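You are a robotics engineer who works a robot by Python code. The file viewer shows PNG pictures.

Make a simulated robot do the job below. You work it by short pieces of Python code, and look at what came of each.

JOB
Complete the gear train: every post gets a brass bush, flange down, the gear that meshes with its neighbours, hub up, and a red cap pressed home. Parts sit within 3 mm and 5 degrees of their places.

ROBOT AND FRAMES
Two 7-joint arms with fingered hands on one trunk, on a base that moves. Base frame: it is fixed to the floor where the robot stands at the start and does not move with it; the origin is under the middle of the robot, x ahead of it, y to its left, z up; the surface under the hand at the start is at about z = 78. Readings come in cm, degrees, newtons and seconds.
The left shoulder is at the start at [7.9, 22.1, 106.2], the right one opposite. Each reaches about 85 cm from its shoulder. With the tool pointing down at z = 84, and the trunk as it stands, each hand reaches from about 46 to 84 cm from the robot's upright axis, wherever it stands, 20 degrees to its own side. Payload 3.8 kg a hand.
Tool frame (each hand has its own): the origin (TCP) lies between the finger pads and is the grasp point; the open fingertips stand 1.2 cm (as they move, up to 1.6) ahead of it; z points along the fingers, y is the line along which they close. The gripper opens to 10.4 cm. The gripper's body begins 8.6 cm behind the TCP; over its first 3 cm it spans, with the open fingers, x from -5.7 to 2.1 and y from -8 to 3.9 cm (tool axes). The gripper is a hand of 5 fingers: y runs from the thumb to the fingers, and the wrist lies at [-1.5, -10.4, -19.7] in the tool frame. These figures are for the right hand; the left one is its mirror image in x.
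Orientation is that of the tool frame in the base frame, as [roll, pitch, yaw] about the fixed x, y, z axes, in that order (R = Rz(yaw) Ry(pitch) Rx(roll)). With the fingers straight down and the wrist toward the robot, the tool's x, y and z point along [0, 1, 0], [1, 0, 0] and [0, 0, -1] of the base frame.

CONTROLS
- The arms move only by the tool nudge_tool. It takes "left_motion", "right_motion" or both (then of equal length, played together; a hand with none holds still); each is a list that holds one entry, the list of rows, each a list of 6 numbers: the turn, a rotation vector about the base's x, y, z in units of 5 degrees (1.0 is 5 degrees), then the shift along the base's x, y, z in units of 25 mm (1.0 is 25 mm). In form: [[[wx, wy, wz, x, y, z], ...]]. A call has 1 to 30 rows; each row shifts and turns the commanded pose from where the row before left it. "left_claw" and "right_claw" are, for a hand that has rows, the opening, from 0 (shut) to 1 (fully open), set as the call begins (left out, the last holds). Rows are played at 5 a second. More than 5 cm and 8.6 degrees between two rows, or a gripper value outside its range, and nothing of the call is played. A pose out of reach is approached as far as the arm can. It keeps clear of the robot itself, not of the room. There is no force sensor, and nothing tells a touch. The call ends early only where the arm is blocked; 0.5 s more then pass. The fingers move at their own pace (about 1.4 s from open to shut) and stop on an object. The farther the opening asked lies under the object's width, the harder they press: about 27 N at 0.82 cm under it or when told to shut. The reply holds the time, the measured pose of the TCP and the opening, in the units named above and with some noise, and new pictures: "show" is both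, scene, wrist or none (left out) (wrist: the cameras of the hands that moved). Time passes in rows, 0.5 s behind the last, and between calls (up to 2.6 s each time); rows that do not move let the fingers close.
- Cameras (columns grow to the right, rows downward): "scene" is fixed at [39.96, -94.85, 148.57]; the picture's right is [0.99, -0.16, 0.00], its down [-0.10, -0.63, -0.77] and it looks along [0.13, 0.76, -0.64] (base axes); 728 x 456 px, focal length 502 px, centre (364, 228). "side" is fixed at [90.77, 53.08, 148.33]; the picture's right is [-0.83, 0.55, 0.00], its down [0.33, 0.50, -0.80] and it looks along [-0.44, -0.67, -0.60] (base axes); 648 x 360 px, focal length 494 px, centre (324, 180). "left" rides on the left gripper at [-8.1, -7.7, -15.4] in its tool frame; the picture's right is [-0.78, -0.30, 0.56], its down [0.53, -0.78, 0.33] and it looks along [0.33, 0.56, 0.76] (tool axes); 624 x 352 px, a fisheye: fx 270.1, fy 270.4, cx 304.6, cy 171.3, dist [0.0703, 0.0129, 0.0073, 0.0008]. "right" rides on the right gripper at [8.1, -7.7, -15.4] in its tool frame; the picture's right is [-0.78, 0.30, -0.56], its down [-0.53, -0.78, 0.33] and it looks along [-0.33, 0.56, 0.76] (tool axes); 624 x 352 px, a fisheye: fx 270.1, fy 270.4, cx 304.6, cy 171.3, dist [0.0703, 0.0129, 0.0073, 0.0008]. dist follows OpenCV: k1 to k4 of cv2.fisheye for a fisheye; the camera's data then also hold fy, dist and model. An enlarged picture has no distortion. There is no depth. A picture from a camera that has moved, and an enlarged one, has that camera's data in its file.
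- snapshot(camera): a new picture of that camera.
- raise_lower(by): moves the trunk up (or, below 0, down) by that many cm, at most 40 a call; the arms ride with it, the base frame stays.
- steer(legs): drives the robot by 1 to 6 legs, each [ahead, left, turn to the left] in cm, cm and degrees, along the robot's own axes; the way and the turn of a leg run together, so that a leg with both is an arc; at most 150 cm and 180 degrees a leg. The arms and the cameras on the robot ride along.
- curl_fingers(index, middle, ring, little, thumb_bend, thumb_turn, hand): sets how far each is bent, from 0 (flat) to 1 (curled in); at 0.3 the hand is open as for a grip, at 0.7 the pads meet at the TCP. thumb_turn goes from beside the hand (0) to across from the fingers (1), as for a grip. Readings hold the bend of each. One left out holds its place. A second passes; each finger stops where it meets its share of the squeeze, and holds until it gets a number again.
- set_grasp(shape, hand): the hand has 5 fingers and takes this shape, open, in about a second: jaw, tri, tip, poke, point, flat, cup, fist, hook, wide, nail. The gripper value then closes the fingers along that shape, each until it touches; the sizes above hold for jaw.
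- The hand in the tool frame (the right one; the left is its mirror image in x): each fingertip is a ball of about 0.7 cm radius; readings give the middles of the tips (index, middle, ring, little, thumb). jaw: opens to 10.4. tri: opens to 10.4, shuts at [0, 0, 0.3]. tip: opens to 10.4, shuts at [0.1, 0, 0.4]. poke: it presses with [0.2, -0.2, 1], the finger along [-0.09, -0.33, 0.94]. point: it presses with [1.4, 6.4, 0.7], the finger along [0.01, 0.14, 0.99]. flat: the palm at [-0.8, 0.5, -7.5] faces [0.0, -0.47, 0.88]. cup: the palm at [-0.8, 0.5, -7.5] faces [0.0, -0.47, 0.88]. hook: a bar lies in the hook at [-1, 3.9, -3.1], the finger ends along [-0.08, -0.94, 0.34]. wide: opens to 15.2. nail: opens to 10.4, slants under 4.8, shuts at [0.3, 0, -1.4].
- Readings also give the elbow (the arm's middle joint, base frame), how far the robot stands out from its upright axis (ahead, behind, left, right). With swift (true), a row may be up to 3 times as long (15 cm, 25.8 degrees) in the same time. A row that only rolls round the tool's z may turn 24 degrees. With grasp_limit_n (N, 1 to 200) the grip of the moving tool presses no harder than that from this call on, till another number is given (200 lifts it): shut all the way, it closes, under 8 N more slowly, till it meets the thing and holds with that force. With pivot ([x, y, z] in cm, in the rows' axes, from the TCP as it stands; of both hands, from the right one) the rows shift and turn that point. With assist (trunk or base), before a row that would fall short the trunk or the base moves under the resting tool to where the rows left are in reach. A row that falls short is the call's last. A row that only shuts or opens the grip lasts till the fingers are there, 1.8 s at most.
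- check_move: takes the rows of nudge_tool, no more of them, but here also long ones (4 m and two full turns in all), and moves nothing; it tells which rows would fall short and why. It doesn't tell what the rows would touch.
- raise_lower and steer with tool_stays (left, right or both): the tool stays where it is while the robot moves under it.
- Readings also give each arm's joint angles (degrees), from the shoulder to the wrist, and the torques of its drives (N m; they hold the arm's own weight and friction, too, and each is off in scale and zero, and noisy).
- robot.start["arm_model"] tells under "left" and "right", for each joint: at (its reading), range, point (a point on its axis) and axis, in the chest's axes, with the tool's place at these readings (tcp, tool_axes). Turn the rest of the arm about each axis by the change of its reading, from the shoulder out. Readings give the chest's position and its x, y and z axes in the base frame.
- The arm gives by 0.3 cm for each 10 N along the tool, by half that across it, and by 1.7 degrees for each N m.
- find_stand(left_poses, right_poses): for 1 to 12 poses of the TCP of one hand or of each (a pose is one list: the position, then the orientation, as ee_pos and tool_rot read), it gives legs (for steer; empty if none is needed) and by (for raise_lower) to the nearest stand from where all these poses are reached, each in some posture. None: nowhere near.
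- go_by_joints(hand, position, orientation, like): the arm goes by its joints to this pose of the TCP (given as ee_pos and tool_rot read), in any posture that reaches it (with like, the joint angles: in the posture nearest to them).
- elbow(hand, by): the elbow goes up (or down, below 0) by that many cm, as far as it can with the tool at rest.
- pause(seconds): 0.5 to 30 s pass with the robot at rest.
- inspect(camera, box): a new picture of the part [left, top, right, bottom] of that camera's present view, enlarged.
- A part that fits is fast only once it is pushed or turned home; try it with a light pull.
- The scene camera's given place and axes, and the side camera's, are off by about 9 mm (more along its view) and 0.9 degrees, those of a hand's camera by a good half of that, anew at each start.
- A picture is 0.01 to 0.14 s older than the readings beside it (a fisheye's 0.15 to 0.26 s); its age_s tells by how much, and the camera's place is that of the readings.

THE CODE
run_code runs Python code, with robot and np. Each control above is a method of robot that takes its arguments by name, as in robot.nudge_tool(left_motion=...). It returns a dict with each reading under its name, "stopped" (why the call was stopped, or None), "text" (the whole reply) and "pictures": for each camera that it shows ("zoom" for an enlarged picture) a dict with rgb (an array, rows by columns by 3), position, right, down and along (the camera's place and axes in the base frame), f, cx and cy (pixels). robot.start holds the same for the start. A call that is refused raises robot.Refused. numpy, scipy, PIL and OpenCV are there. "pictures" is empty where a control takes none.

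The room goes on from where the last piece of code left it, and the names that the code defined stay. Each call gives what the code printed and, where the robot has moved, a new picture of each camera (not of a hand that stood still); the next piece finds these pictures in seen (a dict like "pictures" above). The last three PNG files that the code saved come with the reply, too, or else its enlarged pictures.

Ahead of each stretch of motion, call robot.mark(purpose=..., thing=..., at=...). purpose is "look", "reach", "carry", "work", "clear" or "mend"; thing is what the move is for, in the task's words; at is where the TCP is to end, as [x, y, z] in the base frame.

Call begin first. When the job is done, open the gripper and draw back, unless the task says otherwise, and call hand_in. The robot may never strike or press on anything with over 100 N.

Request:
begin()

```text
The code runs in /workdir/runs/start0.
time: 0.0
left_ee_pos: [58.29, 6.71, 110.01]
left_tool_rot: [180.0, 0.1, 90.0]
left_finger_gap: 10.36
left_shape: jaw
left_bend: [0.3, 0.3, 0.3, 0.3, 0.3, 0.97]
left_fingertips: [[-0.66, 5.82, 0.28], [1.1, 5.95, 0.38], [2.78, 6.05, -0.05], [4.28, 5.71, -1.94], [0.0, -5.92, 0.11]]
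left_joint angles: [99.9, 16.2, -42.2, 89.2, 45.2, -115.2, 45.1]
left_joint torques: [16.42, 1.38, 8.3, 3.16, -0.25, 0.34, 0.08]
left_elbow: [36.63, 28.45, 106.07]
right_ee_pos: [39.48, -44.63, 103.84]
right_tool_rot: [-180.0, 0.0, 90.0]
right_finger_gap: 10.36
right_shape: jaw
right_bend: [0.3, 0.3, 0.3, 0.3, 0.3, 0.97]
right_fingertips: [[0.54, 5.87, 0.25], [-1.07, 5.88, 0.39], [-2.82, 5.9, -0.01], [-4.35, 5.66, -1.87], [-0.06, -5.91, 0.19]]
right_joint angles: [22.7, 63.9, 44.5, 119.7, 75.6, -112.3, 11.1]
right_joint torques: [5.78, 12.26, 4.01, 1.49, -0.2, 0.5, 0.02]
right_elbow: [11.9, -49.25, 95.68]
trunk travel left (down, up): [-15.0, 30.6]
robot x, y, heading: [-0.22, 0.19, 0.1]
stands out: [65.9, 31.6, 35.9, 55.9]
chest position: [4.18, 0.02, 107.13]
chest axes: [[0.97, 0.0, -0.243], [0.0, 1.0, 0.0001], [0.243, -0.0001, 0.97]]
at 0 s; pictures: scene, right, left, side
```

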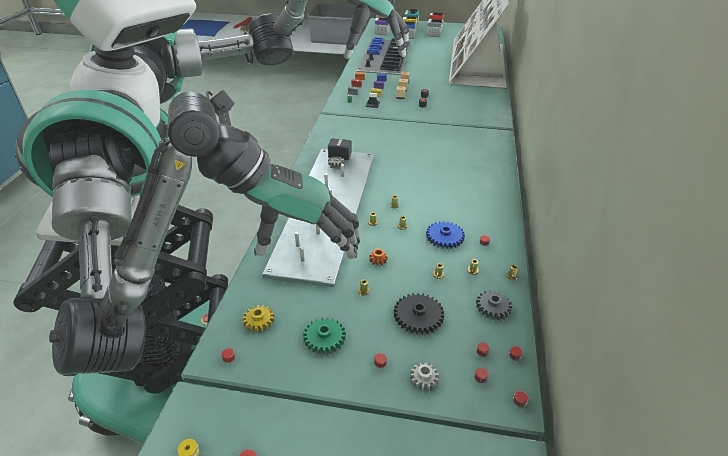

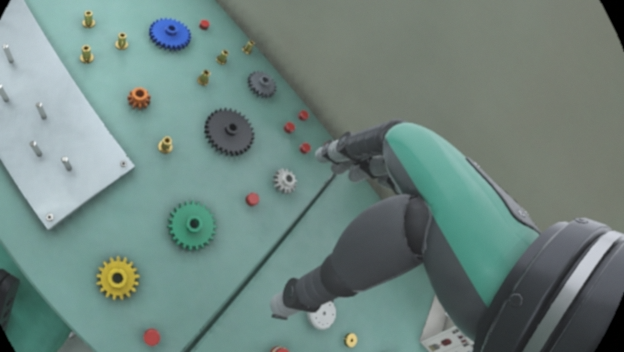

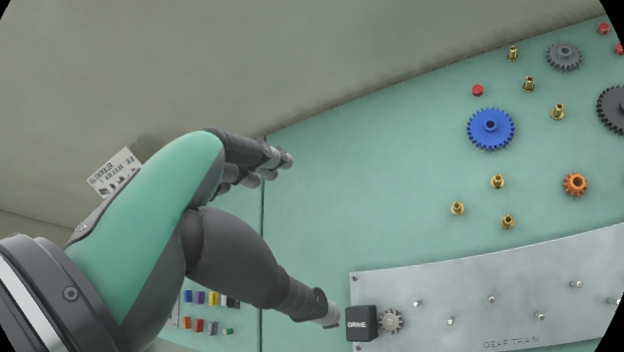

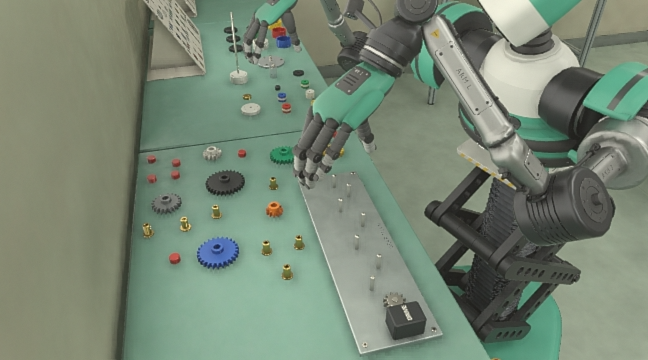

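```python
import json
print(robot.start.keys())
print(robot.start["arm_model"])
for k,v in robot.start["pictures"].items():
    print(k, {a:(b if a!='rgb' else b.shape) for a,b in v.items()})
r=robot.inspect(camera="side", box=[290,150,470,360])
print({a:(b if a!='rgb' else b.shape) for a,b in r['pictures']['zoom'].items()})
r=robot.inspect(camera="side", box=[130,130,330,300])
r=robot.inspect(camera="left", box=[330,230,624,352])
```

```text
dict_keys(['stopped', 'text', 'time', 'left_ee_pos', 'left_tool_rot', 'left_finger_gap', 'left_shape', 'left_bend', 'left_fingertips', 'left_joint angles', 'left_joint torques', 'left_elbow', 'right_ee_pos', 'right_tool_rot', 'right_finger_gap', 'right_shape', 'right_bend', 'right_fingertips', 'right_joint angles', 'right_joint torques', 'right_elbow', 'trunk travel left (down, up)', 'robot x, y, heading', 'stands out', 'chest position', 'chest axes', 'pictures', 'arm_model'])
{'left': {'at': [99.86, 16.23, -42.21, 89.19, 45.16, -115.17, 45.1], 'range': [[-66.0, 170.0], [-23.0, 147.0], [-147.0, 147.0], [2.0, 144.0], [-164.0, 164.0], [-115.0, 115.0], [-172.0, 172.0]], 'point': [[3.96, 15.22, 0.02], [3.96, 22.12, 0.02], [12.25, 24.57, 1.46], [31.76, 28.37, 7.08], [35.3, 22.5, 15.55], [36.89, 8.2, 32.6], [41.17, 8.21, 29.14]], 'axis': [[0.0, -1.0, 0.0001], [-0.1714, 0.0001, 0.9852], [-0.9459, -0.2795, -0.1646], [0.3191, -0.7112, -0.6264], [-0.0713, 0.641, -0.7642], [-0.445, -0.7061, -0.5508], [-0.7776, -0.0004, 0.6287]], 'slides': [False, False, False, False, False, False, False], 'tcp': [51.81, 6.71, 16.0], 'tool_axes': [[-0.0006, 1.0, -0.0001], [0.9701, 0.0006, 0.2427], [0.2427, 0.0001, -0.9701]]}, 'right': {'at': [22.7, 63.9, 44.49, 119.75, 75.64, -112.27, 11.1], 'range': [[-66.0, 170.0], [-23.0, 147.0], [-147.0, 147.0], [2.0, 144.0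], [-164.0, 164.0], [-115.0, 115.0], [-172.0, 172.0]], 'point': [[3.96, -15.2, 0.02], [3.96, -22.1, 0.02], [5.45, -29.97, -3.53], [10.15, -49.24, -9.29], [14.09, -50.13, 0.83], [20.25, -46.16, 21.9], [24.53, -46.16, 18.44]], 'axis': [[0.0, -1.0, 0.0001], [-0.9224, 0.0, -0.3861], [0.1698, -0.8981, -0.4057], [-0.8938, -0.3138, 0.3204], [0.276, 0.1781, 0.9445], [0.1207, -0.9813, 0.1497], [0.7778, -0.0002, -0.6285]], 'slides': [False, False, False, False, False, False, False], 'tcp': [35.17, -44.66, 5.3], 'tool_axes': [[0.0002, 1.0, 0.0], [0.97, -0.0002, 0.2429], [0.2429, -0.0001, -0.97]]}}
scene {'position': array([ 39.96, -94.85, 148.57]), 'right': array([ 0.9865, -0.1638,  0.    ]), 'down': array([-0.1047, -0.6305, -0.7691]), 'along': array([ 0.126 ,  0.7587, -0.6391]), 'f': 502.4, 'cx': 364.0, 'cy': 228.0, 'age_s': 0.044, 'rgb': (456, 728, 3)}
right {'position': array([ 31.76, -36.56, 119.14]), 'right': array([ 0.2972, -0.7757,  0.5567]), 'down': array([-0.7762, -0.5358, -0.3323]), 'along': array([ 0.556 , -0.3333, -0.7614]), 'f': 270.1, 'cx': 304.6, 'cy': 171.3, 'fy': 270.4, 'dist': array([0.0703, 0.0129, 0.0073, 0.0008]), 'model': 'fisheye', 'age_s': 0.16, 'rgb': (352, 624, 3)}
left {'position': array([ 50.66,  -1.38, 125.58]), 'right': array([-0.2952, -0.7765, -0.5567]), 'down': array([-0.7771,  0.5341, -0.3331]), 'along': array([ 0.556 ,  0.3342, -0.761 ]), 'f': 270.1, 'cx': 304.6, 'cy': 171.3, 'fy': 270.4, 'dist': array([0.0703, 0.0129, 0.0073, 0.0008]), 'model': 'fisheye', 'age_s': 0.201, 'rgb': (352, 624, 3)}
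side {'position': array([ 90.77,  53.08, 148.33]), 'right': array([-0.8332,  0.5529,  0.    ]), 'down': array([ 0.331 ,  0.4988, -0.8011]), 'along': array([-0.4429, -0.6675, -0.5986]), 'f': 494.5, 'cx': 324.0, 'cy': 180.0, 'age_s': 0.048, 'rgb': (360, 648, 3)}
{'position': array([ 90.77,  53.08, 148.33]), 'right': array([-0.8332,  0.5529,  0.    ]), 'down': array([ 0.331 ,  0.4988, -0.8011]), 'along': array([-0.4429, -0.6675, -0.5986]), 'f': 847.8, 'cx': 228.0, 'cy': 51.4, 'age_s': 0.048, 'rgb': (360, 648, 3)}
at 0 s; pictures: 002_zoom.png, 003_zoom.png, 004_zoom.png
```

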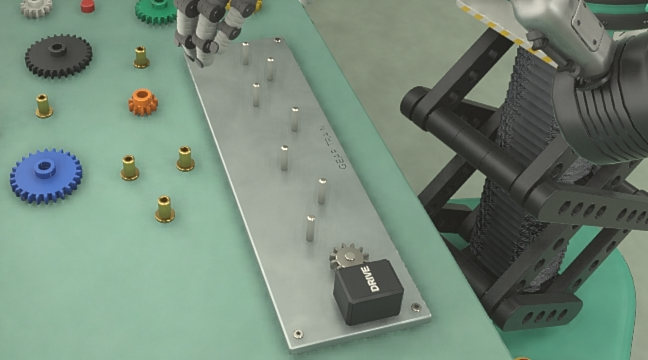

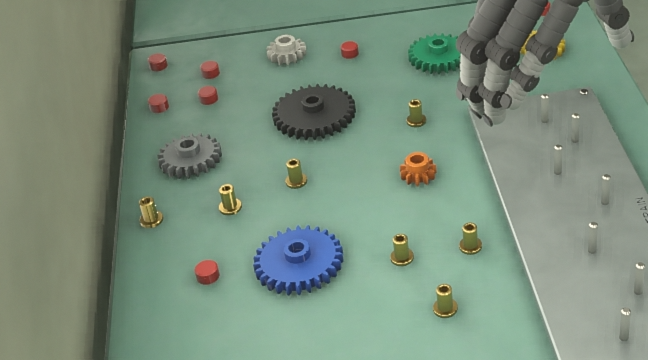

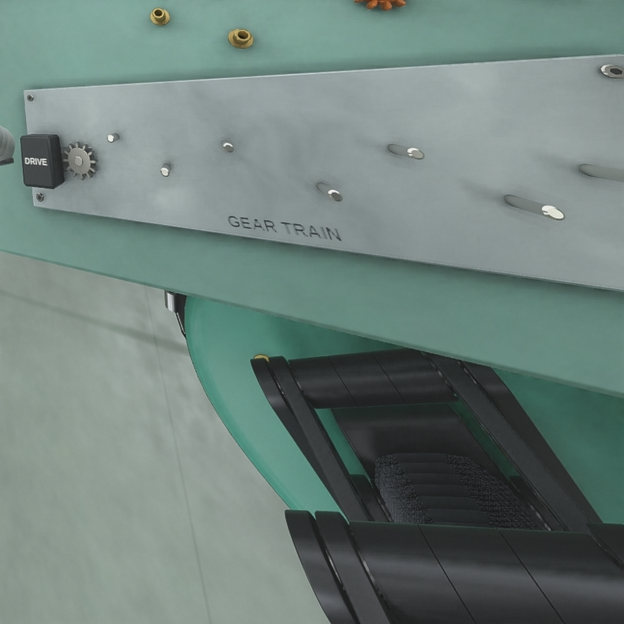

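```python
import cv2, os
from PIL import Image, ImageDraw
from scipy.spatial.transform import Rotation as Rot
from scipy.optimize import least_squares
P0={k:v for k,v in robot.start["pictures"].items()}
Z={}
def zoom(name,cam,box,scale=1):
    r=robot.inspect(camera=cam, box=box)
    z=r['pictures']['zoom']; Z[name]=z
    print(name,{a:(np.round(b,4) if a not in('rgb','model') else (b.shape if a=='rgb' else b)) for a,b in z.items()})
    return z
zoom('side_p1','side',[320,165,428,225])
zoom('side_p2','side',[330,215,438,275])
zoom('side_p3','side',[340,270,448,330])
```

```text
side_p1 {'position': array([ 90.77,  53.08, 148.33]), 'right': array([-0.8332,  0.5529,  0.    ]), 'down': array([ 0.331 ,  0.4988, -0.8011]), 'along': array([-0.4429, -0.6675, -0.5986]), 'f': np.float64(2967.3), 'cx': np.float64(24.0), 'cy': np.float64(90.0), 'age_s': np.float64(0.048), 'rgb': (360, 648, 3)}
side_p2 {'position': array([ 90.77,  53.08, 148.33]), 'right': array([-0.8332,  0.5529,  0.    ]), 'down': array([ 0.331 ,  0.4988, -0.8011]), 'along': array([-0.4429, -0.6675, -0.5986]), 'f': np.float64(2967.3), 'cx': np.float64(-36.0), 'cy': np.float64(-210.0), 'age_s': np.float64(0.048), 'rgb': (360, 648, 3)}
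side_p3 {'position': array([ 90.77,  53.08, 148.33]), 'right': array([-0.8332,  0.5529,  0.    ]), 'down': array([ 0.331 ,  0.4988, -0.8011]), 'along': array([-0.4429, -0.6675, -0.5986]), 'f': np.float64(2967.3), 'cx': np.float64(-96.0), 'cy': np.float64(-540.0), 'age_s': np.float64(0.048), 'rgb': (360, 648, 3)}
at 0 s; pictures: 005_zoom.png, 006_zoom.png, 007_zoom.png
```

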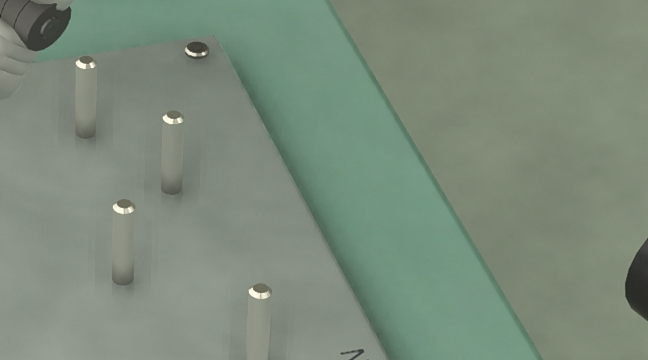

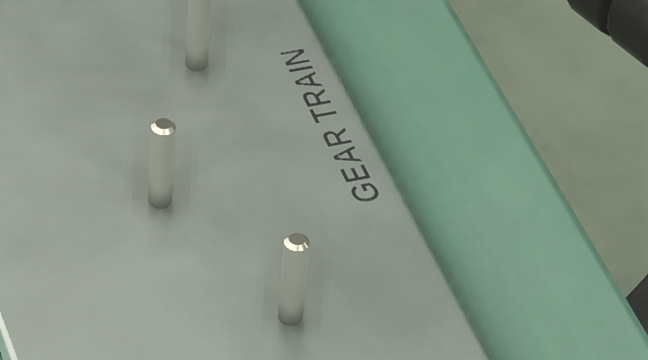

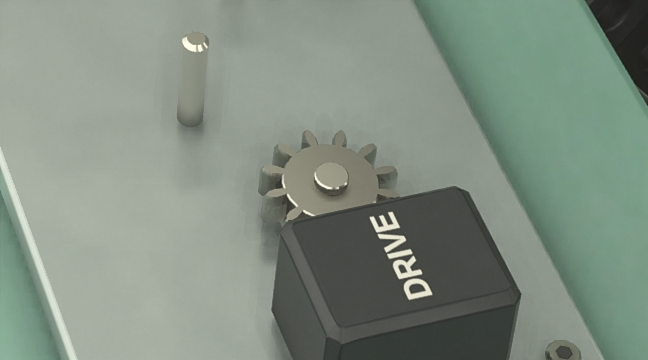

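```python
def mosaic(cam,x0,y0,nx,ny,s=6):
    H,W=P0[cam]['rgb'].shape[:2]
    w,h=W/s,H/s
    M=np.zeros((H*ny,W*nx,3),np.uint8)
    base=P0[cam]
    F=base['f']*s
    first=None
    for j in range(ny):
        for i in range(nx):
            z=robot.inspect(camera=cam,box=[x0+i*w,y0+j*h,x0+(i+1)*w,y0+(j+1)*h])['pictures']['zoom']
            if first is None: first=z
            exp=(first['cx']-i*W, first['cy']-j*H)
            if abs(exp[0]-z['cx'])>0.2 or abs(exp[1]-z['cy'])>0.2 or abs(z['f']-first['f'])>1: print('mismatch',i,j,exp,z['cx'],z['cy'],z['f'])
            M[j*H:(j+1)*H,i*W:(i+1)*W]=z['rgb']
    out=dict(first); out['rgb']=M
    return out
Mside=mosaic('side',130,120,3,4)
Mscene=mosaic('scene',200,120,3,4)
for n,m in (('side',Mside),('scene',Mscene)):
    print({a:b for a,b in m.items() if a!='rgb'}, m['rgb'].shape)
    Image.fromarray(m['rgb']).save(f'M{n}.png')
print(os.getcwd())
```

```text
mismatch 1 0 (256.1, 648.0) 256.1 647.8 3012.9
mismatch 2 0 (-471.9, 648.0) -472.1 648.0 3014.5
mismatch 1 1 (256.1, 192.0) 256.1 192.0 3012.9
mismatch 2 1 (-471.9, 192.0) -472.1 192.0 3014.5
mismatch 1 2 (256.1, -264.0) 256.1 -263.7 3012.9
mismatch 2 2 (-471.9, -264.0) -472.1 -264.0 3014.5
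mismatch 1 3 (256.1, -720.0) 256.1 -719.5 3012.9
mismatch 2 3 (-471.9, -720.0) -472.1 -720.0 3014.5
{'position': array([ 90.77,  53.08, 148.33]), 'right': array([-0.8332,  0.5529,  0.    ]), 'down': array([ 0.331 ,  0.4988, -0.8011]), 'along': array([-0.4429, -0.6675, -0.5986]), 'f': 2967.3, 'cx': 1164.0, 'cy': 360.0, 'age_s': 0.048} (1440, 1944, 3)
{'position': array([ 39.96, -94.85, 148.57]), 'right': array([ 0.9865, -0.1638,  0.    ]), 'down': array([-0.1047, -0.6305, -0.7691]), 'along': array([ 0.126 ,  0.7587, -0.6391]), 'f': 3014.5, 'cx': 984.1, 'cy': 648.0, 'age_s': 0.044} (1824, 2184, 3)
/workdir/runs/start0
at 0 s; pictures: Mside.png
```

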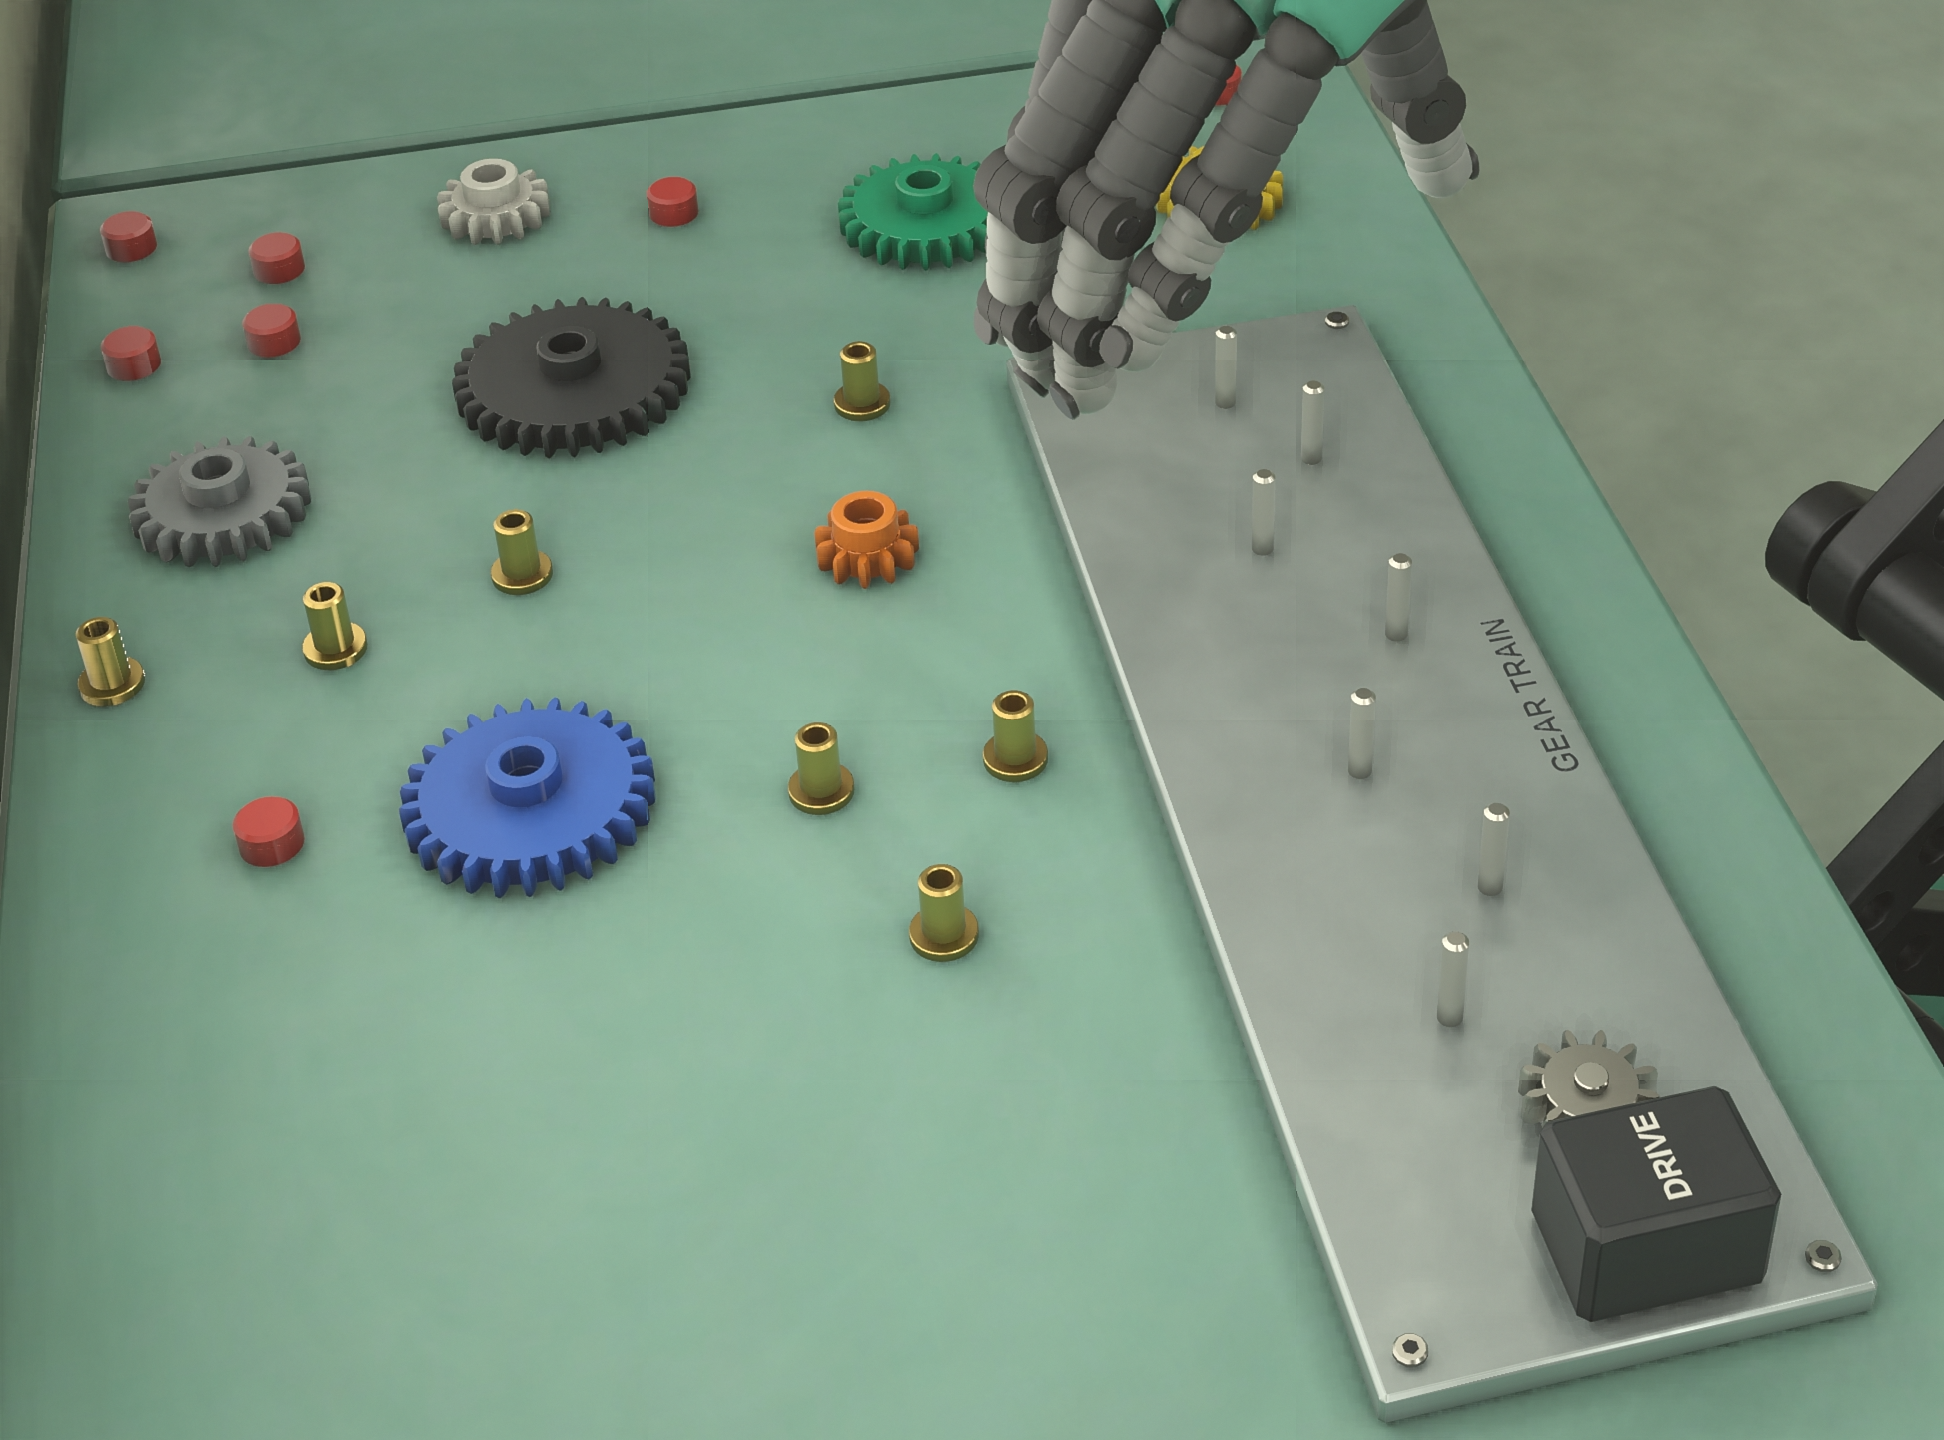

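View /workdir/runs/start0/Mscene.png

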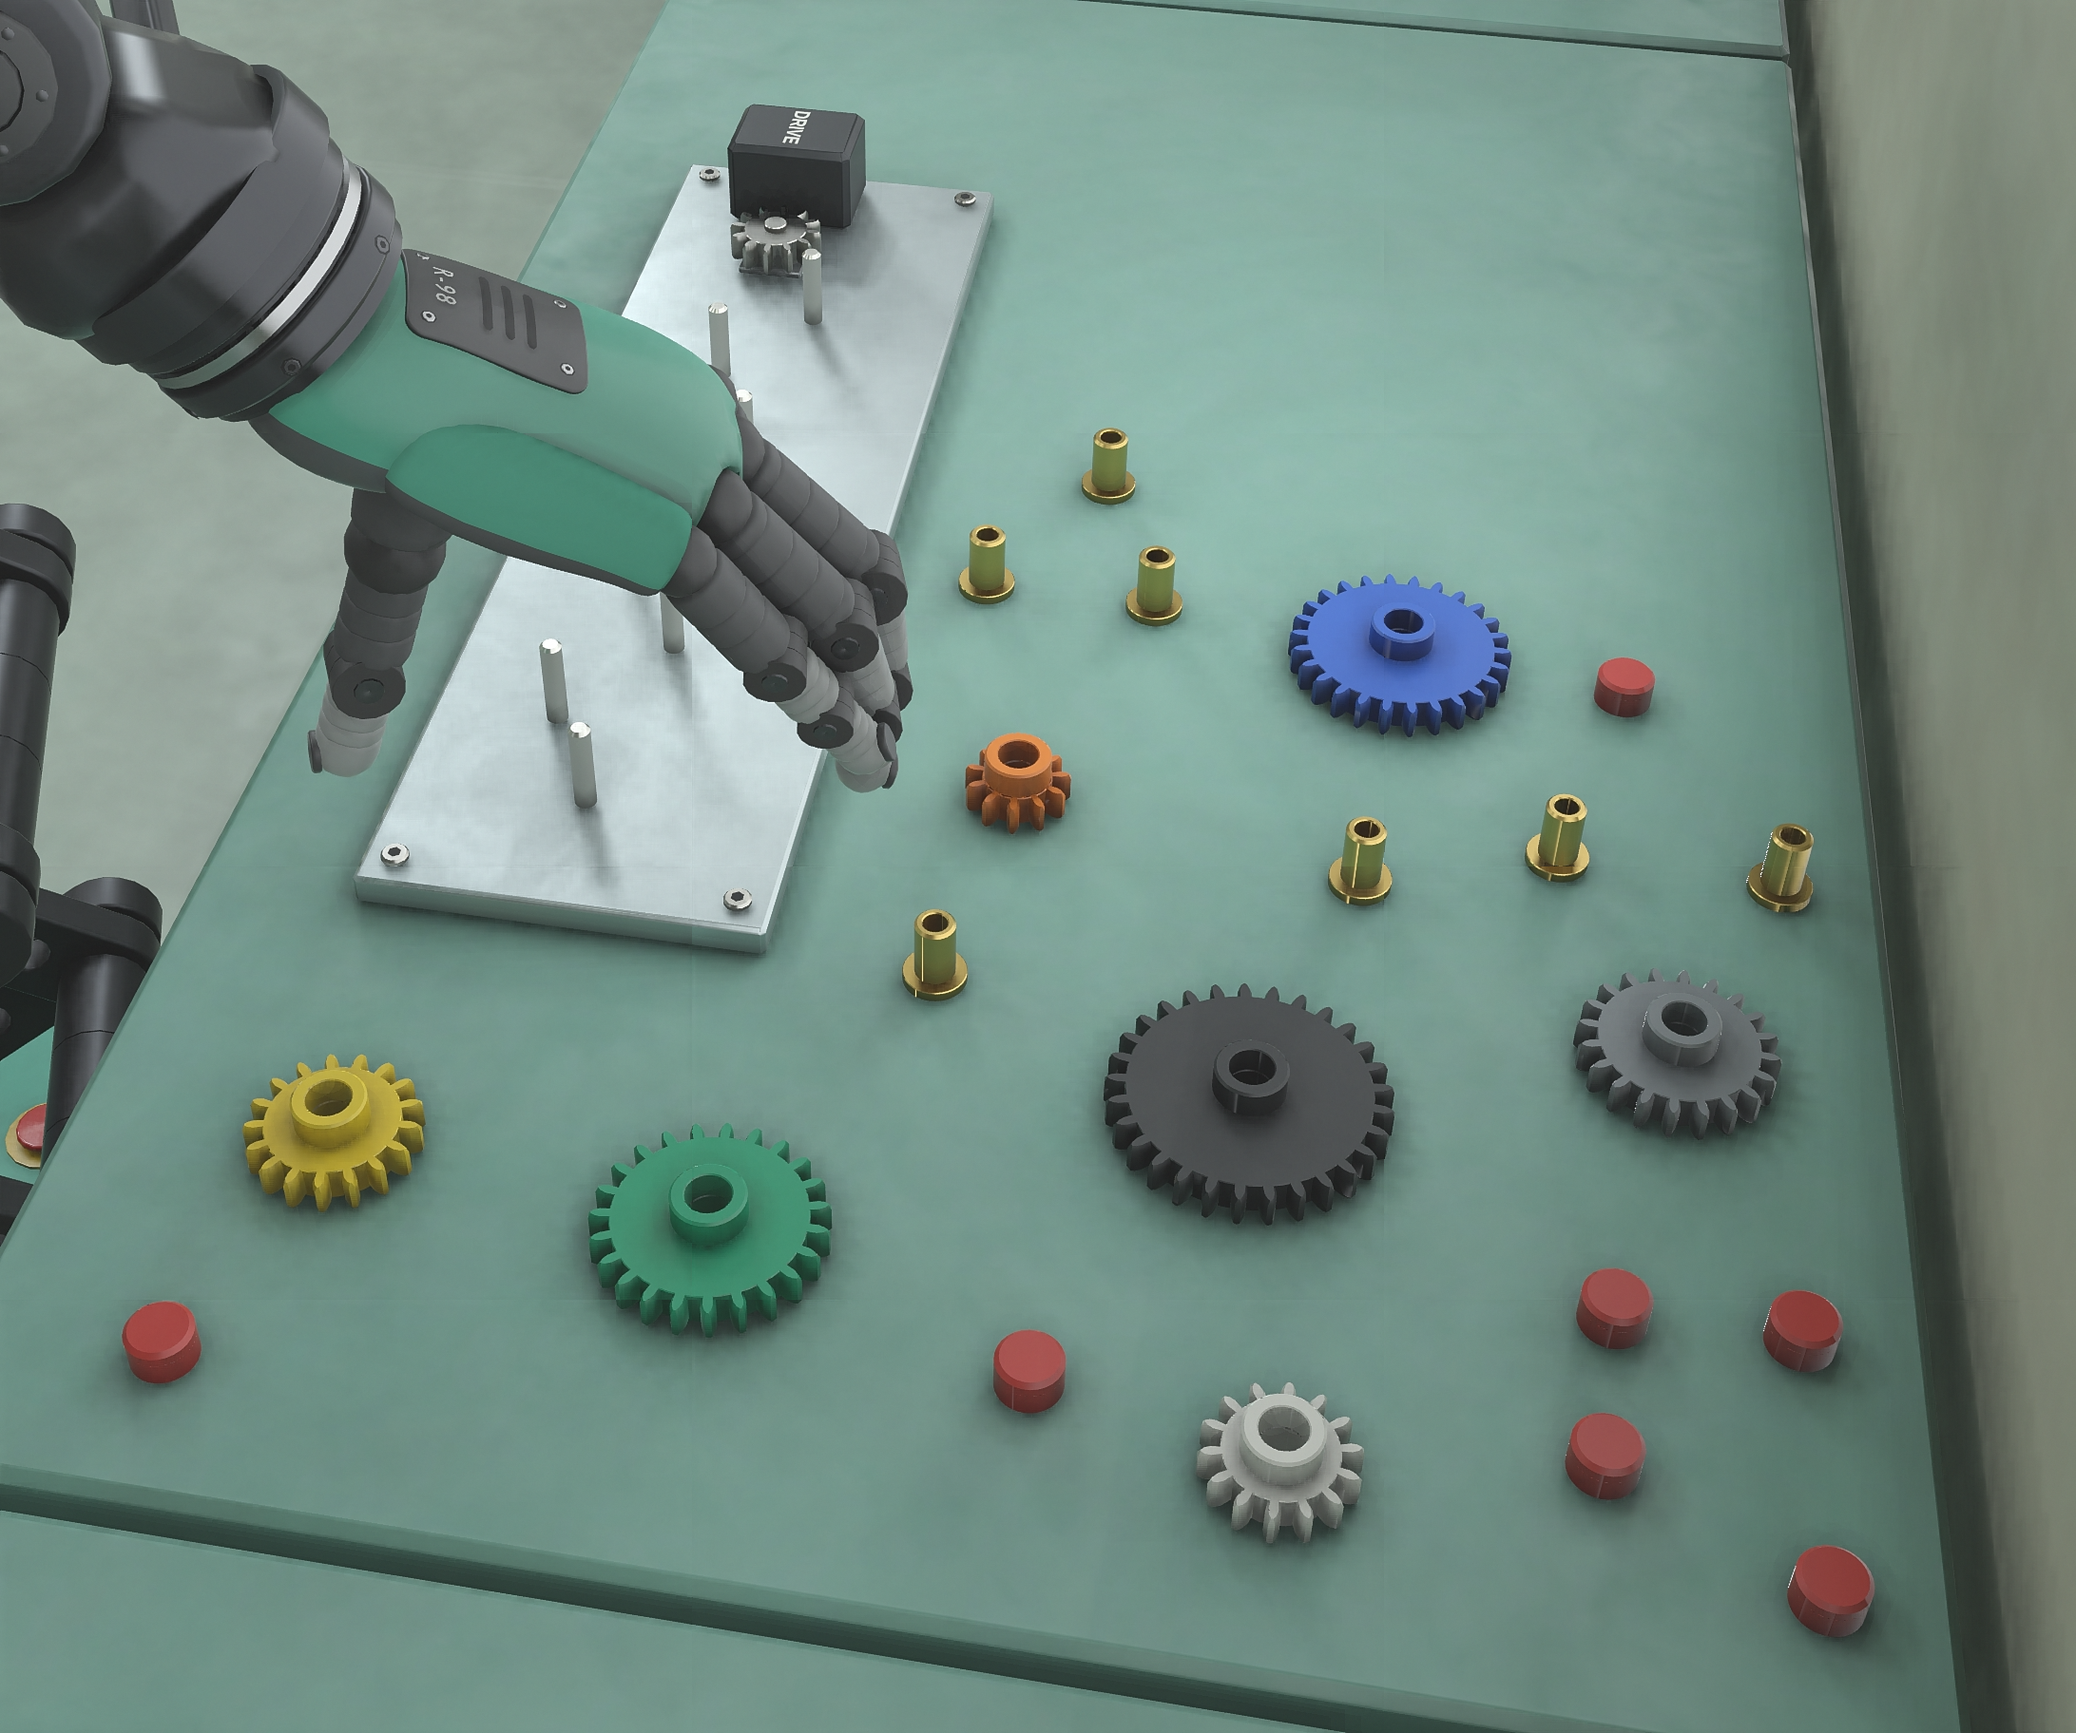

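```python
def camR(c): return np.array([c['right'],c['down'],c['along']],float)
def orth(R):
    u,s,vt=np.linalg.svd(R); return u@vt
def proj(c,X,R=None,p=None):
    R=orth(camR(c)) if R is None else R; p=np.array(c['position'],float) if p is None else p
    Y=(np.atleast_2d(X)-p)@R.T
    if c.get('model')=='fisheye':
        r=np.hypot(Y[:,0],Y[:,1]); th=np.arctan2(r,Y[:,2]); k=c['dist']
        td=th*(1+k[0]*th**2+k[1]*th**4+k[2]*th**6+k[3]*th**8)
        return np.c_[c['f']*td*Y[:,0]/r+c['cx'], c['fy']*td*Y[:,1]/r+c['cy']]
    return np.c_[c['f']*Y[:,0]/Y[:,2]+c['cx'], c['f']*Y[:,1]/Y[:,2]+c['cy']]
def ray(c,uv):
    R=orth(camR(c))
    d=np.array([(uv[0]-c['cx'])/c['f'],(uv[1]-c['cy'])/c['f'],1.0])@R
    return np.array(c['position'],float),d/np.linalg.norm(d)
def onz(c,uv,z):
    p,d=ray(c,uv); return p+d*(z-p[2])/d[2]
def tri(obs):
    A=np.zeros((3,3));b=np.zeros(3)
    for c,uv in obs:
        p,d=ray(c,uv); M=np.eye(3)-np.outer(d,d); A+=M;b+=M@p
    X=np.linalg.solve(A,b)
    return X,[np.linalg.norm(np.cross(X-ray(c,uv)[0],ray(c,uv)[1])) for c,uv in obs]
k=2184/2100
man={'b1':((858,351),(946,934)),'b2':((513,520),(1382,839)),'b3':((324,594),(1584,816)),'b4':((97,628),(1813,847)),'b5':((816,735),(1170,562)),'b6':((1013,702),(999,541)),'b7':((940,878),(1123,442)),
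'white':((489,173),(1299,1445)),'green':((923,180),(716,1208)),'black':((567,343),(1266,1080)),'grey':((212,467),(1703,1030)),'orange':((863,510),(1030,763)),'blue':((522,762),(1420,629)),'yellow':(None,(333,1110)),
'c1':((672,189),(1041,1372)),'c2':((275,246),(1624,1457)),'c3':((126,225),(1855,1594)),'c4':((270,317),(1635,1310)),'c5':((129,341),(1825,1331)),'c6':((267,815),(1645,682)),'c7':(None,(161,1343)),
'p1':((1456,938),(821,257)),'p2':((1497,809),(727,311)),'p3':((1364,694),(752,399)),'p4':((1400,559),None),'p5':((1264,475),None),'p6':((1313,385),(557,652)),'p7':((1226,331),(587,736)),
'drive':((1591,1076),(784,226)),'s1':((1410,1347),(976,200)),'s2':((1824,1252),(717,175)),'s3':((1337,318),(399,862)),'s4':(None,(746,908))}
man={n:(None if a is None else np.array(a,float),None if b is None else np.array(b,float)*k) for n,(a,b) in man.items()}
for n,(a,b) in man.items():
    if a is not None and b is not None:
        X,e=tri([(Mside,a),(Mscene,b)]); print(n,X.round(2),np.round(e,2))
zoom('r1','right',[0,0,200,200]);zoom('r2','right',[140,0,340,220]);zoom('r3','right',[80,170,280,352])
```

```text
b1 [ 50.44 -29.52  80.54] [0.37 0.37]
b2 [ 65.58 -27.58  80.52] [0.44 0.44]
b3 [ 72.64 -27.61  80.47] [0.47 0.47]
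b4 [ 79.72 -30.33  80.43] [0.49 0.49]
b5 [ 61.85 -11.8   80.6 ] [0.45 0.45]
b6 [55.73 -9.49 80.65] [0.44 0.44]
b7 [61.69 -4.05 80.64] [0.46 0.46]
white [ 56.92 -49.92  79.97] [0.38 0.38]
green [ 41.99 -39.12  80.05] [0.28 0.28]
black [ 59.27 -36.91  80.03] [0.39 0.39]
grey [ 73.35 -37.2   80.02] [0.45 0.45]
orange [ 54.72 -21.47  80.16] [0.39 0.39]
blue [ 70.19 -16.58  80.05] [0.48 0.48]
c1 [ 50.52 -45.75  79.09] [0.34 0.34]
c2 [ 65.97 -51.18  79.01] [0.39 0.39]
c3 [ 70.59 -56.25  78.96] [0.43 0.43]
c4 [ 67.94 -46.47  79.04] [0.43 0.43]
c5 [ 73.11 -48.08  79.  ] [0.44 0.44]
c6 [ 77.78 -19.88  79.15] [0.51 0.51]
p1 [51.29  8.21 82.76] [0.48 0.48]
p2 [46.99  4.79 82.76] [0.46 0.46]
p3 [47.3  -1.58 82.76] [0.44 0.44]
p6 [ 38.91 -15.77  82.72] [0.32 0.32]
p7 [ 39.64 -20.32  82.68] [0.33 0.33]
drive [50.33 13.39 81.19] [0.46 0.46]
s1 [59.35 16.75 79.56] [0.52 0.52]
s2 [48.06 20.75 79.66] [0.49 0.49]
s3 [ 32.95 -22.15  79.52] [0.27 0.27]
r1 {'position': array([ 31.76, -36.56, 119.14]), 'right': array([ 0.2972, -0.7757,  0.5567]), 'down': array([-0.7762, -0.5358, -0.3323]), 'along': array([ 0.556 , -0.3333, -0.7614]), 'f': np.float64(271.2), 'cx': np.float64(581.4), 'cy': np.float64(581.4), 'age_s': np.float64(0.16), 'rgb': (624, 624, 3)}
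r2 {'position': array([ 31.76, -36.56, 119.14]), 'right': array([ 0.2972, -0.7757,  0.5567]), 'down': array([-0.7762, -0.5358, -0.3323]), 'along': array([ 0.556 , -0.3333, -0.7614]), 'f': np.float64(629.7), 'cx': np.float64(504.8), 'cy': np.float64(497.2), 'age_s': np.float64(0.16), 'rgb': (624, 624, 3)}
r3 {'position': array([ 31.76, -36.56, 119.14]), 'right': array([ 0.2972, -0.7757,  0.5567]), 'down': array([-0.7762, -0.5358, -0.3323]), 'along': array([ 0.556 , -0.3333, -0.7614]), 'f': np.float64(580.7), 'cx': np.float64(676.7), 'cy': np.float64(41.5), 'age_s': np.float64(0.16), 'rgb': (624, 624, 3)}
at 0 s; pictures: 032_zoom.png, 033_zoom.png, 034_zoom.png
```

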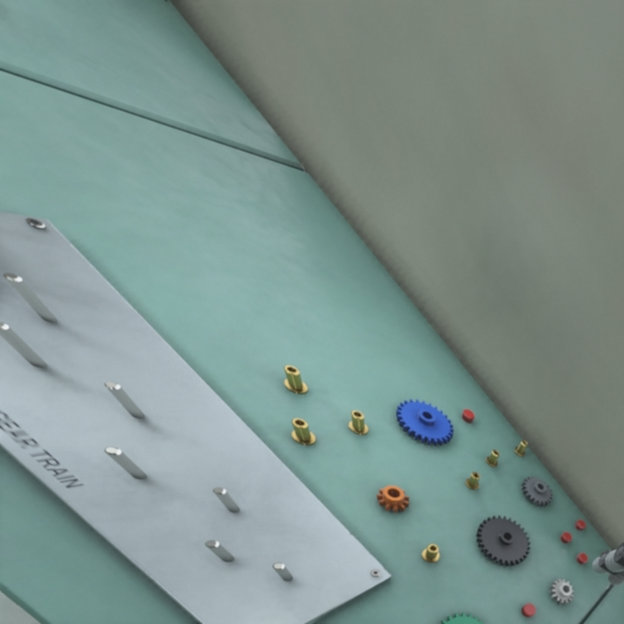

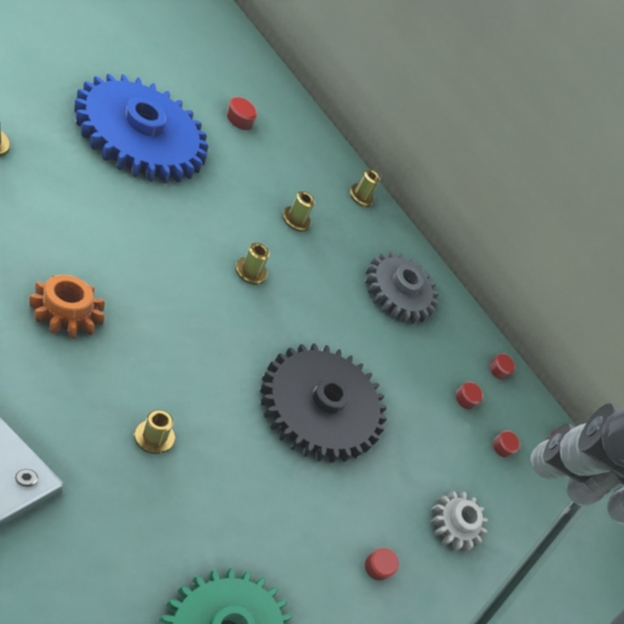

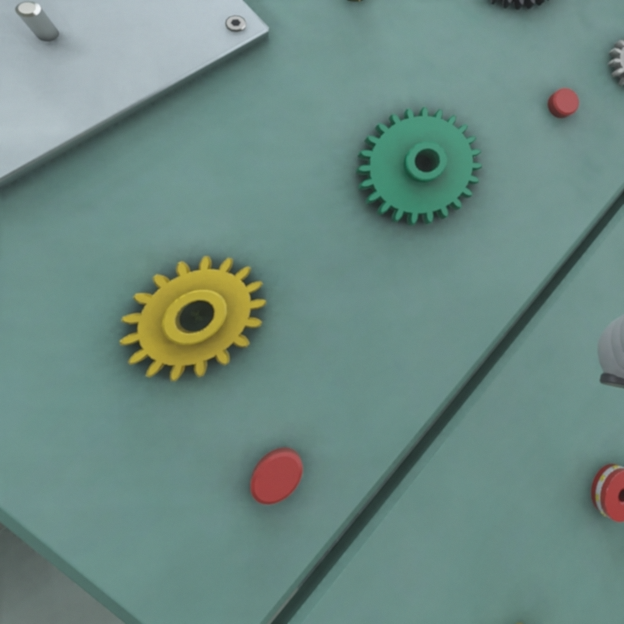

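```python
def crop(c,uv,half,s):
    x0,y0=int(round(uv[0]-half)),int(round(uv[1]-half))
    im=Image.fromarray(c['rgb']).crop((x0,y0,x0+2*half,y0+2*half)).resize((2*half*s,2*half*s),Image.BICUBIC)
    return np.array(im)
ims=[crop(Mside,(942,910),60,4),crop(Mside,(865,535),60,4),crop(Mside,(268,830),60,4),crop(Mside,(1453,978),60,4)]
ims2=[crop(Mscene,(946*k,965*k),60,4),crop(Mscene,(1299*k,1465*k),60,4),crop(Mscene,(1041*k,1388*k),60,4),crop(Mscene,(590*k,775*k),60,4)]
Image.fromarray(np.vstack([np.hstack(ims),np.hstack(ims2)])).save('a.png')
```

```text
at 0 s; pictures: a.png
```

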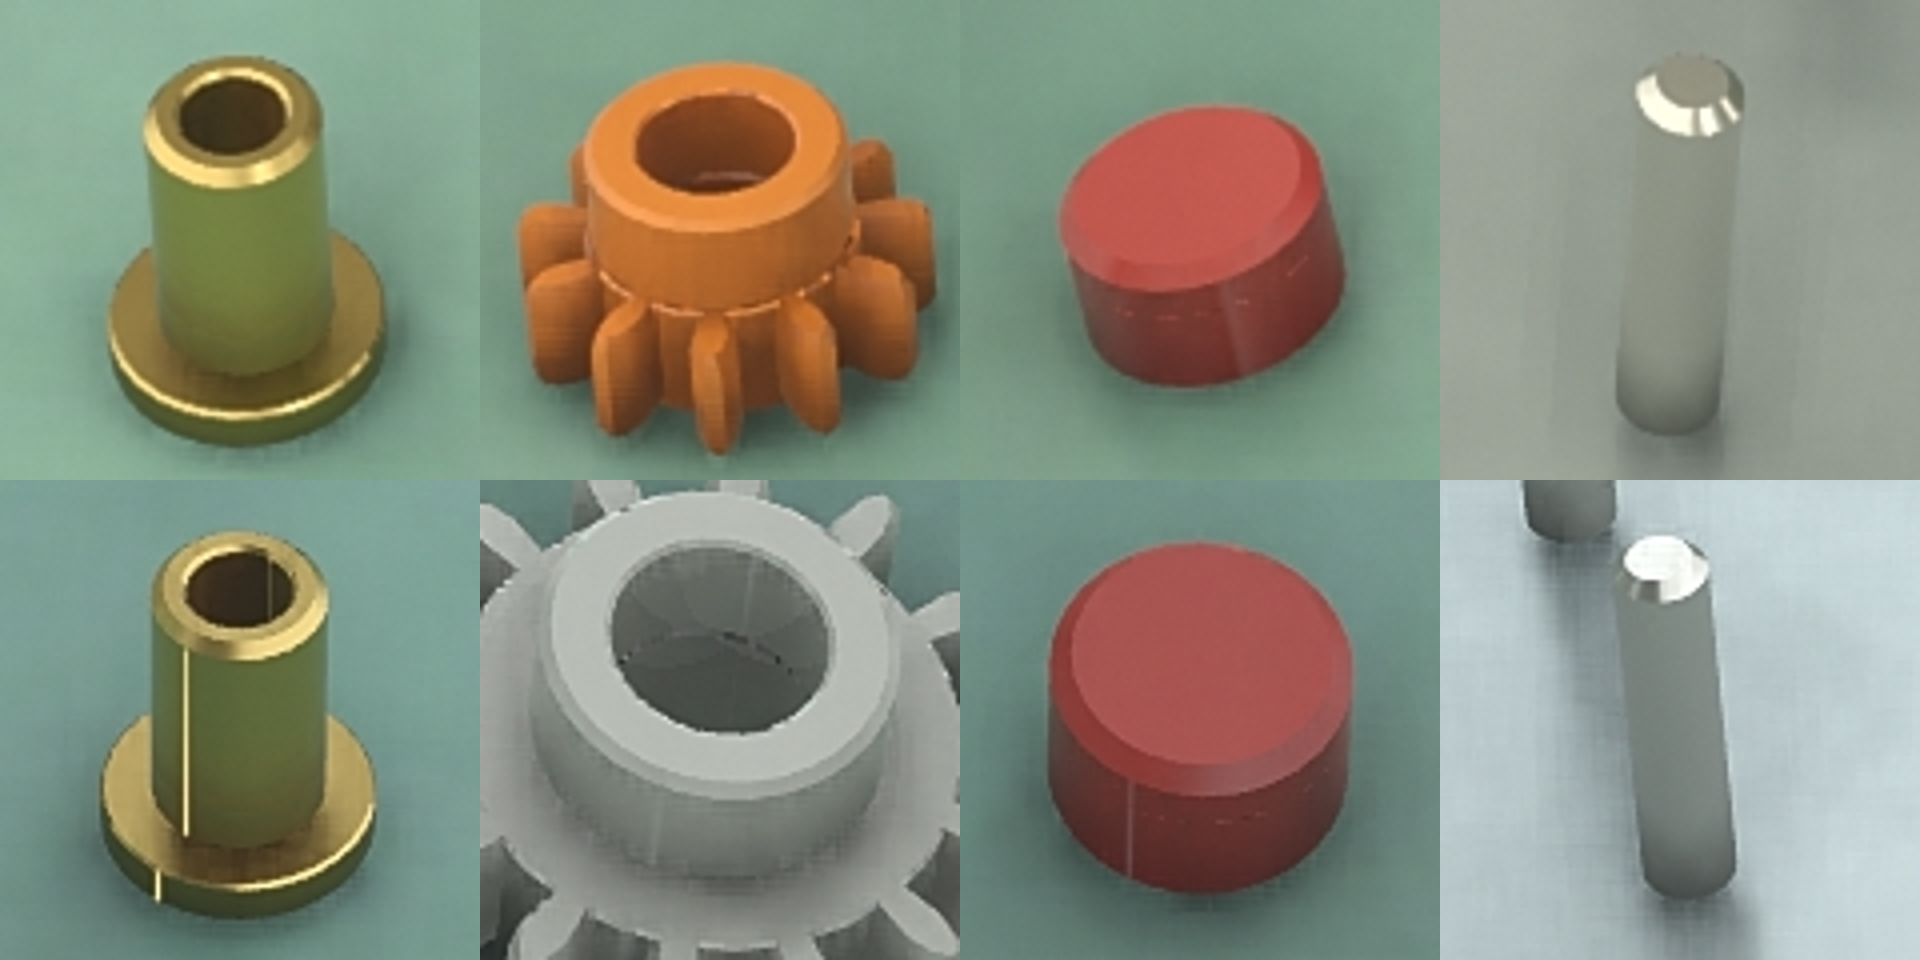

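```python
from scipy.ndimage import map_coordinates, gaussian_filter
def prep(c):
    if 'g' not in c:
        c['g']=[gaussian_filter(c['rgb'][...,i].astype(np.float32),0.8) for i in range(3)]
    return c['g']
def basis(a):
    a=a/np.linalg.norm(a); e1=np.cross([0,1,0],a); e1/=np.linalg.norm(e1); return e1,np.cross(a,e1),a
def modelpts(model,X,cp,ax=np.array([0,0,1.])):
    # model: list of ('c',r,z,a0,a1,n) angles in deg relative to the direction facing the camera ; ('l',r,z0,z1,n)
    e1,e2,a=basis(np.array(ax,float))
    v=cp-X; v=v-a*(v@a); v/=np.linalg.norm(v); w=np.cross(a,v)
    P=[];T=[]
    for m in model:
        if m[0]=='c':
            t=np.radians(np.linspace(m[3],m[4],m[5]))[:,None]
            P.append(X+a*m[2]+m[1]*(np.cos(t)*v+np.sin(t)*w)); T.append(-np.sin(t)*v+np.cos(t)*w)
        else:
            for s in(1,-1):
                z=np.linspace(m[2],m[3],m[4])[:,None]
                P.append(X+a*z+s*m[1]*w); T.append(np.tile(a,(m[4],1)))
    return np.vstack(P),np.vstack(T)
def edges(c,uv,n,rng):
    g=prep(c); s=np.arange(-rng-1,rng+1.01,0.5)
    pts=uv[:,None,:]+s[None,:,None]*n[:,None,:]
    I=np.stack([map_coordinates(ch,[pts[...,1]-0.5,pts[...,0]-0.5],order=1,mode='nearest') for ch in g],-1)
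    G=np.linalg.norm(I[:,2:]-I[:,:-2],axis=-1); s=s[1:-1]
    Gw=G*np.exp(-0.5*(s/(rng*0.9))**2)
    i=np.clip(Gw.argmax(1),1,len(s)-2); r=np.arange(len(i))
    a,b,d=G[r,i-1],G[r,i],G[r,i+1]
    den=a-2*b+d; off=np.where(den<-1e-6,0.5*(a-d)/np.minimum(den,-1e-6),0).clip(-1,1)
    H,W=g[0].shape
    ok=(b>2.5)&(i>1)&(i<len(s)-2)&(uv[:,0]>2)&(uv[:,1]>2)&(uv[:,0]<W-2)&(uv[:,1]<H-2)
    return s[i]+off*0.5,b,ok
def normals(c,P,T):
    uv=proj(c,P); t=proj(c,P+0.01*T)-uv; t/=np.linalg.norm(t,axis=1,keepdims=True)
    return uv,np.c_[-t[:,1],t[:,0]]
def fit2d(c,model,X,rngs=(5,3,2,2),ax=(0,0,1.),keepz=True):
    # moves X in the picture plane (or on its z plane) till the model's edges lie on the picture's
    X=np.array(X,float); cp=np.array(c['position'],float)
    for rg in rngs:
        P,T=modelpts(model,X,cp,ax); uv,n=normals(c,P,T); d,b,ok=edges(c,uv,n,rg)
        f=least_squares(lambda s:(n[ok]@s-d[ok]),[0,0],loss='cauchy',f_scale=0.6)
        u=proj(c,X)[0]+f.x
        if keepz: X=onz(c,u,X[2])
        else:
            p,dd=ray(c,u); X=p+dd*np.linalg.norm(X-p)
    return X,u,np.median(np.abs(f.fun)),ok.mean()
def draw(c,items,uv=None,half=60,s=4):
    if uv is None: uv=proj(c,items[0][1])[0]
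    x0,y0=int(round(uv[0]-half)),int(round(uv[1]-half))
    im=Image.fromarray(c['rgb']).crop((x0,y0,x0+2*half,y0+2*half)).resize((2*half*s,2*half*s),Image.BICUBIC); D=ImageDraw.Draw(im)
    for it in items:
        P,T=modelpts(it[0],np.array(it[1],float),np.array(c['position'],float),*(it[2:3]))
        for q in (proj(c,P)-[x0,y0])*s: D.ellipse([q[0]-1,q[1]-1,q[0]+1,q[1]+1],fill=(255,0,255))
    return np.array(im)
def fitdims(mk,d0,views):
    # views: list of (cam,X); X moves on its plane
    d=np.array(d0,float); Xs=[np.array(X,float) for c,X in views]
    for rg in (5,4,3,2,2):
        data=[]
        for (c,_),X in zip(views,Xs):
            P,T=modelpts(mk(d),X,np.array(c['position'],float)); uv,n=normals(c,P,T); e,b,ok=edges(c,uv,n,rg); data.append((uv+e[:,None]*n,n,ok))
        def res(p):
            out=[]
            for i,((c,_),X,(q,n,ok)) in enumerate(zip(views,Xs,data)):
                P,T=modelpts(mk(p[:len(d)]),X+[p[len(d)+2*i],p[len(d)+2*i+1],0],np.array(c['position'],float))
                out.append(((proj(c,P)-q)*n).sum(1)[ok])
            return np.concatenate(out)
        f=least_squares(res,np.r_[d,np.zeros(2*len(views))],loss='cauchy',f_scale=0.6)
        d=f.x[:len(d)]; Xs=[X+[f.x[len(d)+2*i],f.x[len(d)+2*i+1],0] for i,X in enumerate(Xs)]
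    return d,Xs,np.median(np.abs(f.fun))
# reference point: top centre
mkb=lambda d:[('c',d[0],-0.03,-180,170,24),('l',d[1],-0.3,-1.4,8),('c',d[2],-d[3],-85,85,20),('c',d[2],-d[3]+d[4],90,115,4),('c',d[2],-d[3]+d[4],-115,-90,4),('c',d[1],-d[5],-70,70,12)]
mkc=lambda d:[('c',d[0],-d[1],90,270,20),('l',d[0],-0.3,-0.9,4),('c',d[0],-d[2],-85,85,20),('c',d[0],-d[1],-70,70,12)]
mkh=lambda d:[('c',d[0],0,-180,170,30),('c',d[1],-d[2],100,260,16),('l',d[1],-0.3,-0.8,4),('c',d[1],-d[3],-70,70,12)]
mkp=lambda d:[('c',d[0],0,-180,160,16),('l',d[1],-0.3,-3.0,10),('c',d[1],-d[2],-70,70,10),('c',d[1],-d[3],-80,80,10)]
cams={'side':Mside,'scene':Mscene}
def views(names,z):
    V=[]
    for n in names:
        for c,uv in zip((Mside,Mscene),man[n]):
            if uv is not None: V.append((c,onz(c,uv,z)))
    return V
rows=[]
DIM={}
for key,mk,d0,names,z in (('b',mkb,[0.42,0.7,1.1,2.7,0.3,0.12],['b1','b2','b5','b6','b7'],80.55),('c',mkc,[1.0,0.12,1.2],['c1','c2','c4','c5','c6'],79.05),('h',mkh,[0.73,1.2,0.08,1.0],['white','green','orange','blue','black'],80.05),('p',mkp,[0.25,0.4,0.15,3.6],['p1','p6','p7'],82.75)):
    V=views(names,z); d,Xs,e=fitdims(mk,d0,V); print(key,d.round(3),e); DIM[key]=d
    rows.append(np.hstack([draw(V[i][0],[(mk(d),Xs[i])],uv=proj(V[i][0],Xs[i]-[0,0,1.2])[0],half=64,s=3) for i in (0,1,4,5)]))
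Image.fromarray(np.vstack(rows)).save('a.png')
```

```text
b [0.41  0.683 1.076 2.61  0.353 0.097] 0.19540033765689757
c [  20569.387 1376076.47  1398176.549] 0.15557773235761063
h [0.72  1.181 0.036 0.958] 0.2557404006208372
p [0.266 0.393 0.139 3.448] 0.2335724546337986
at 0 s; pictures: a.png
```

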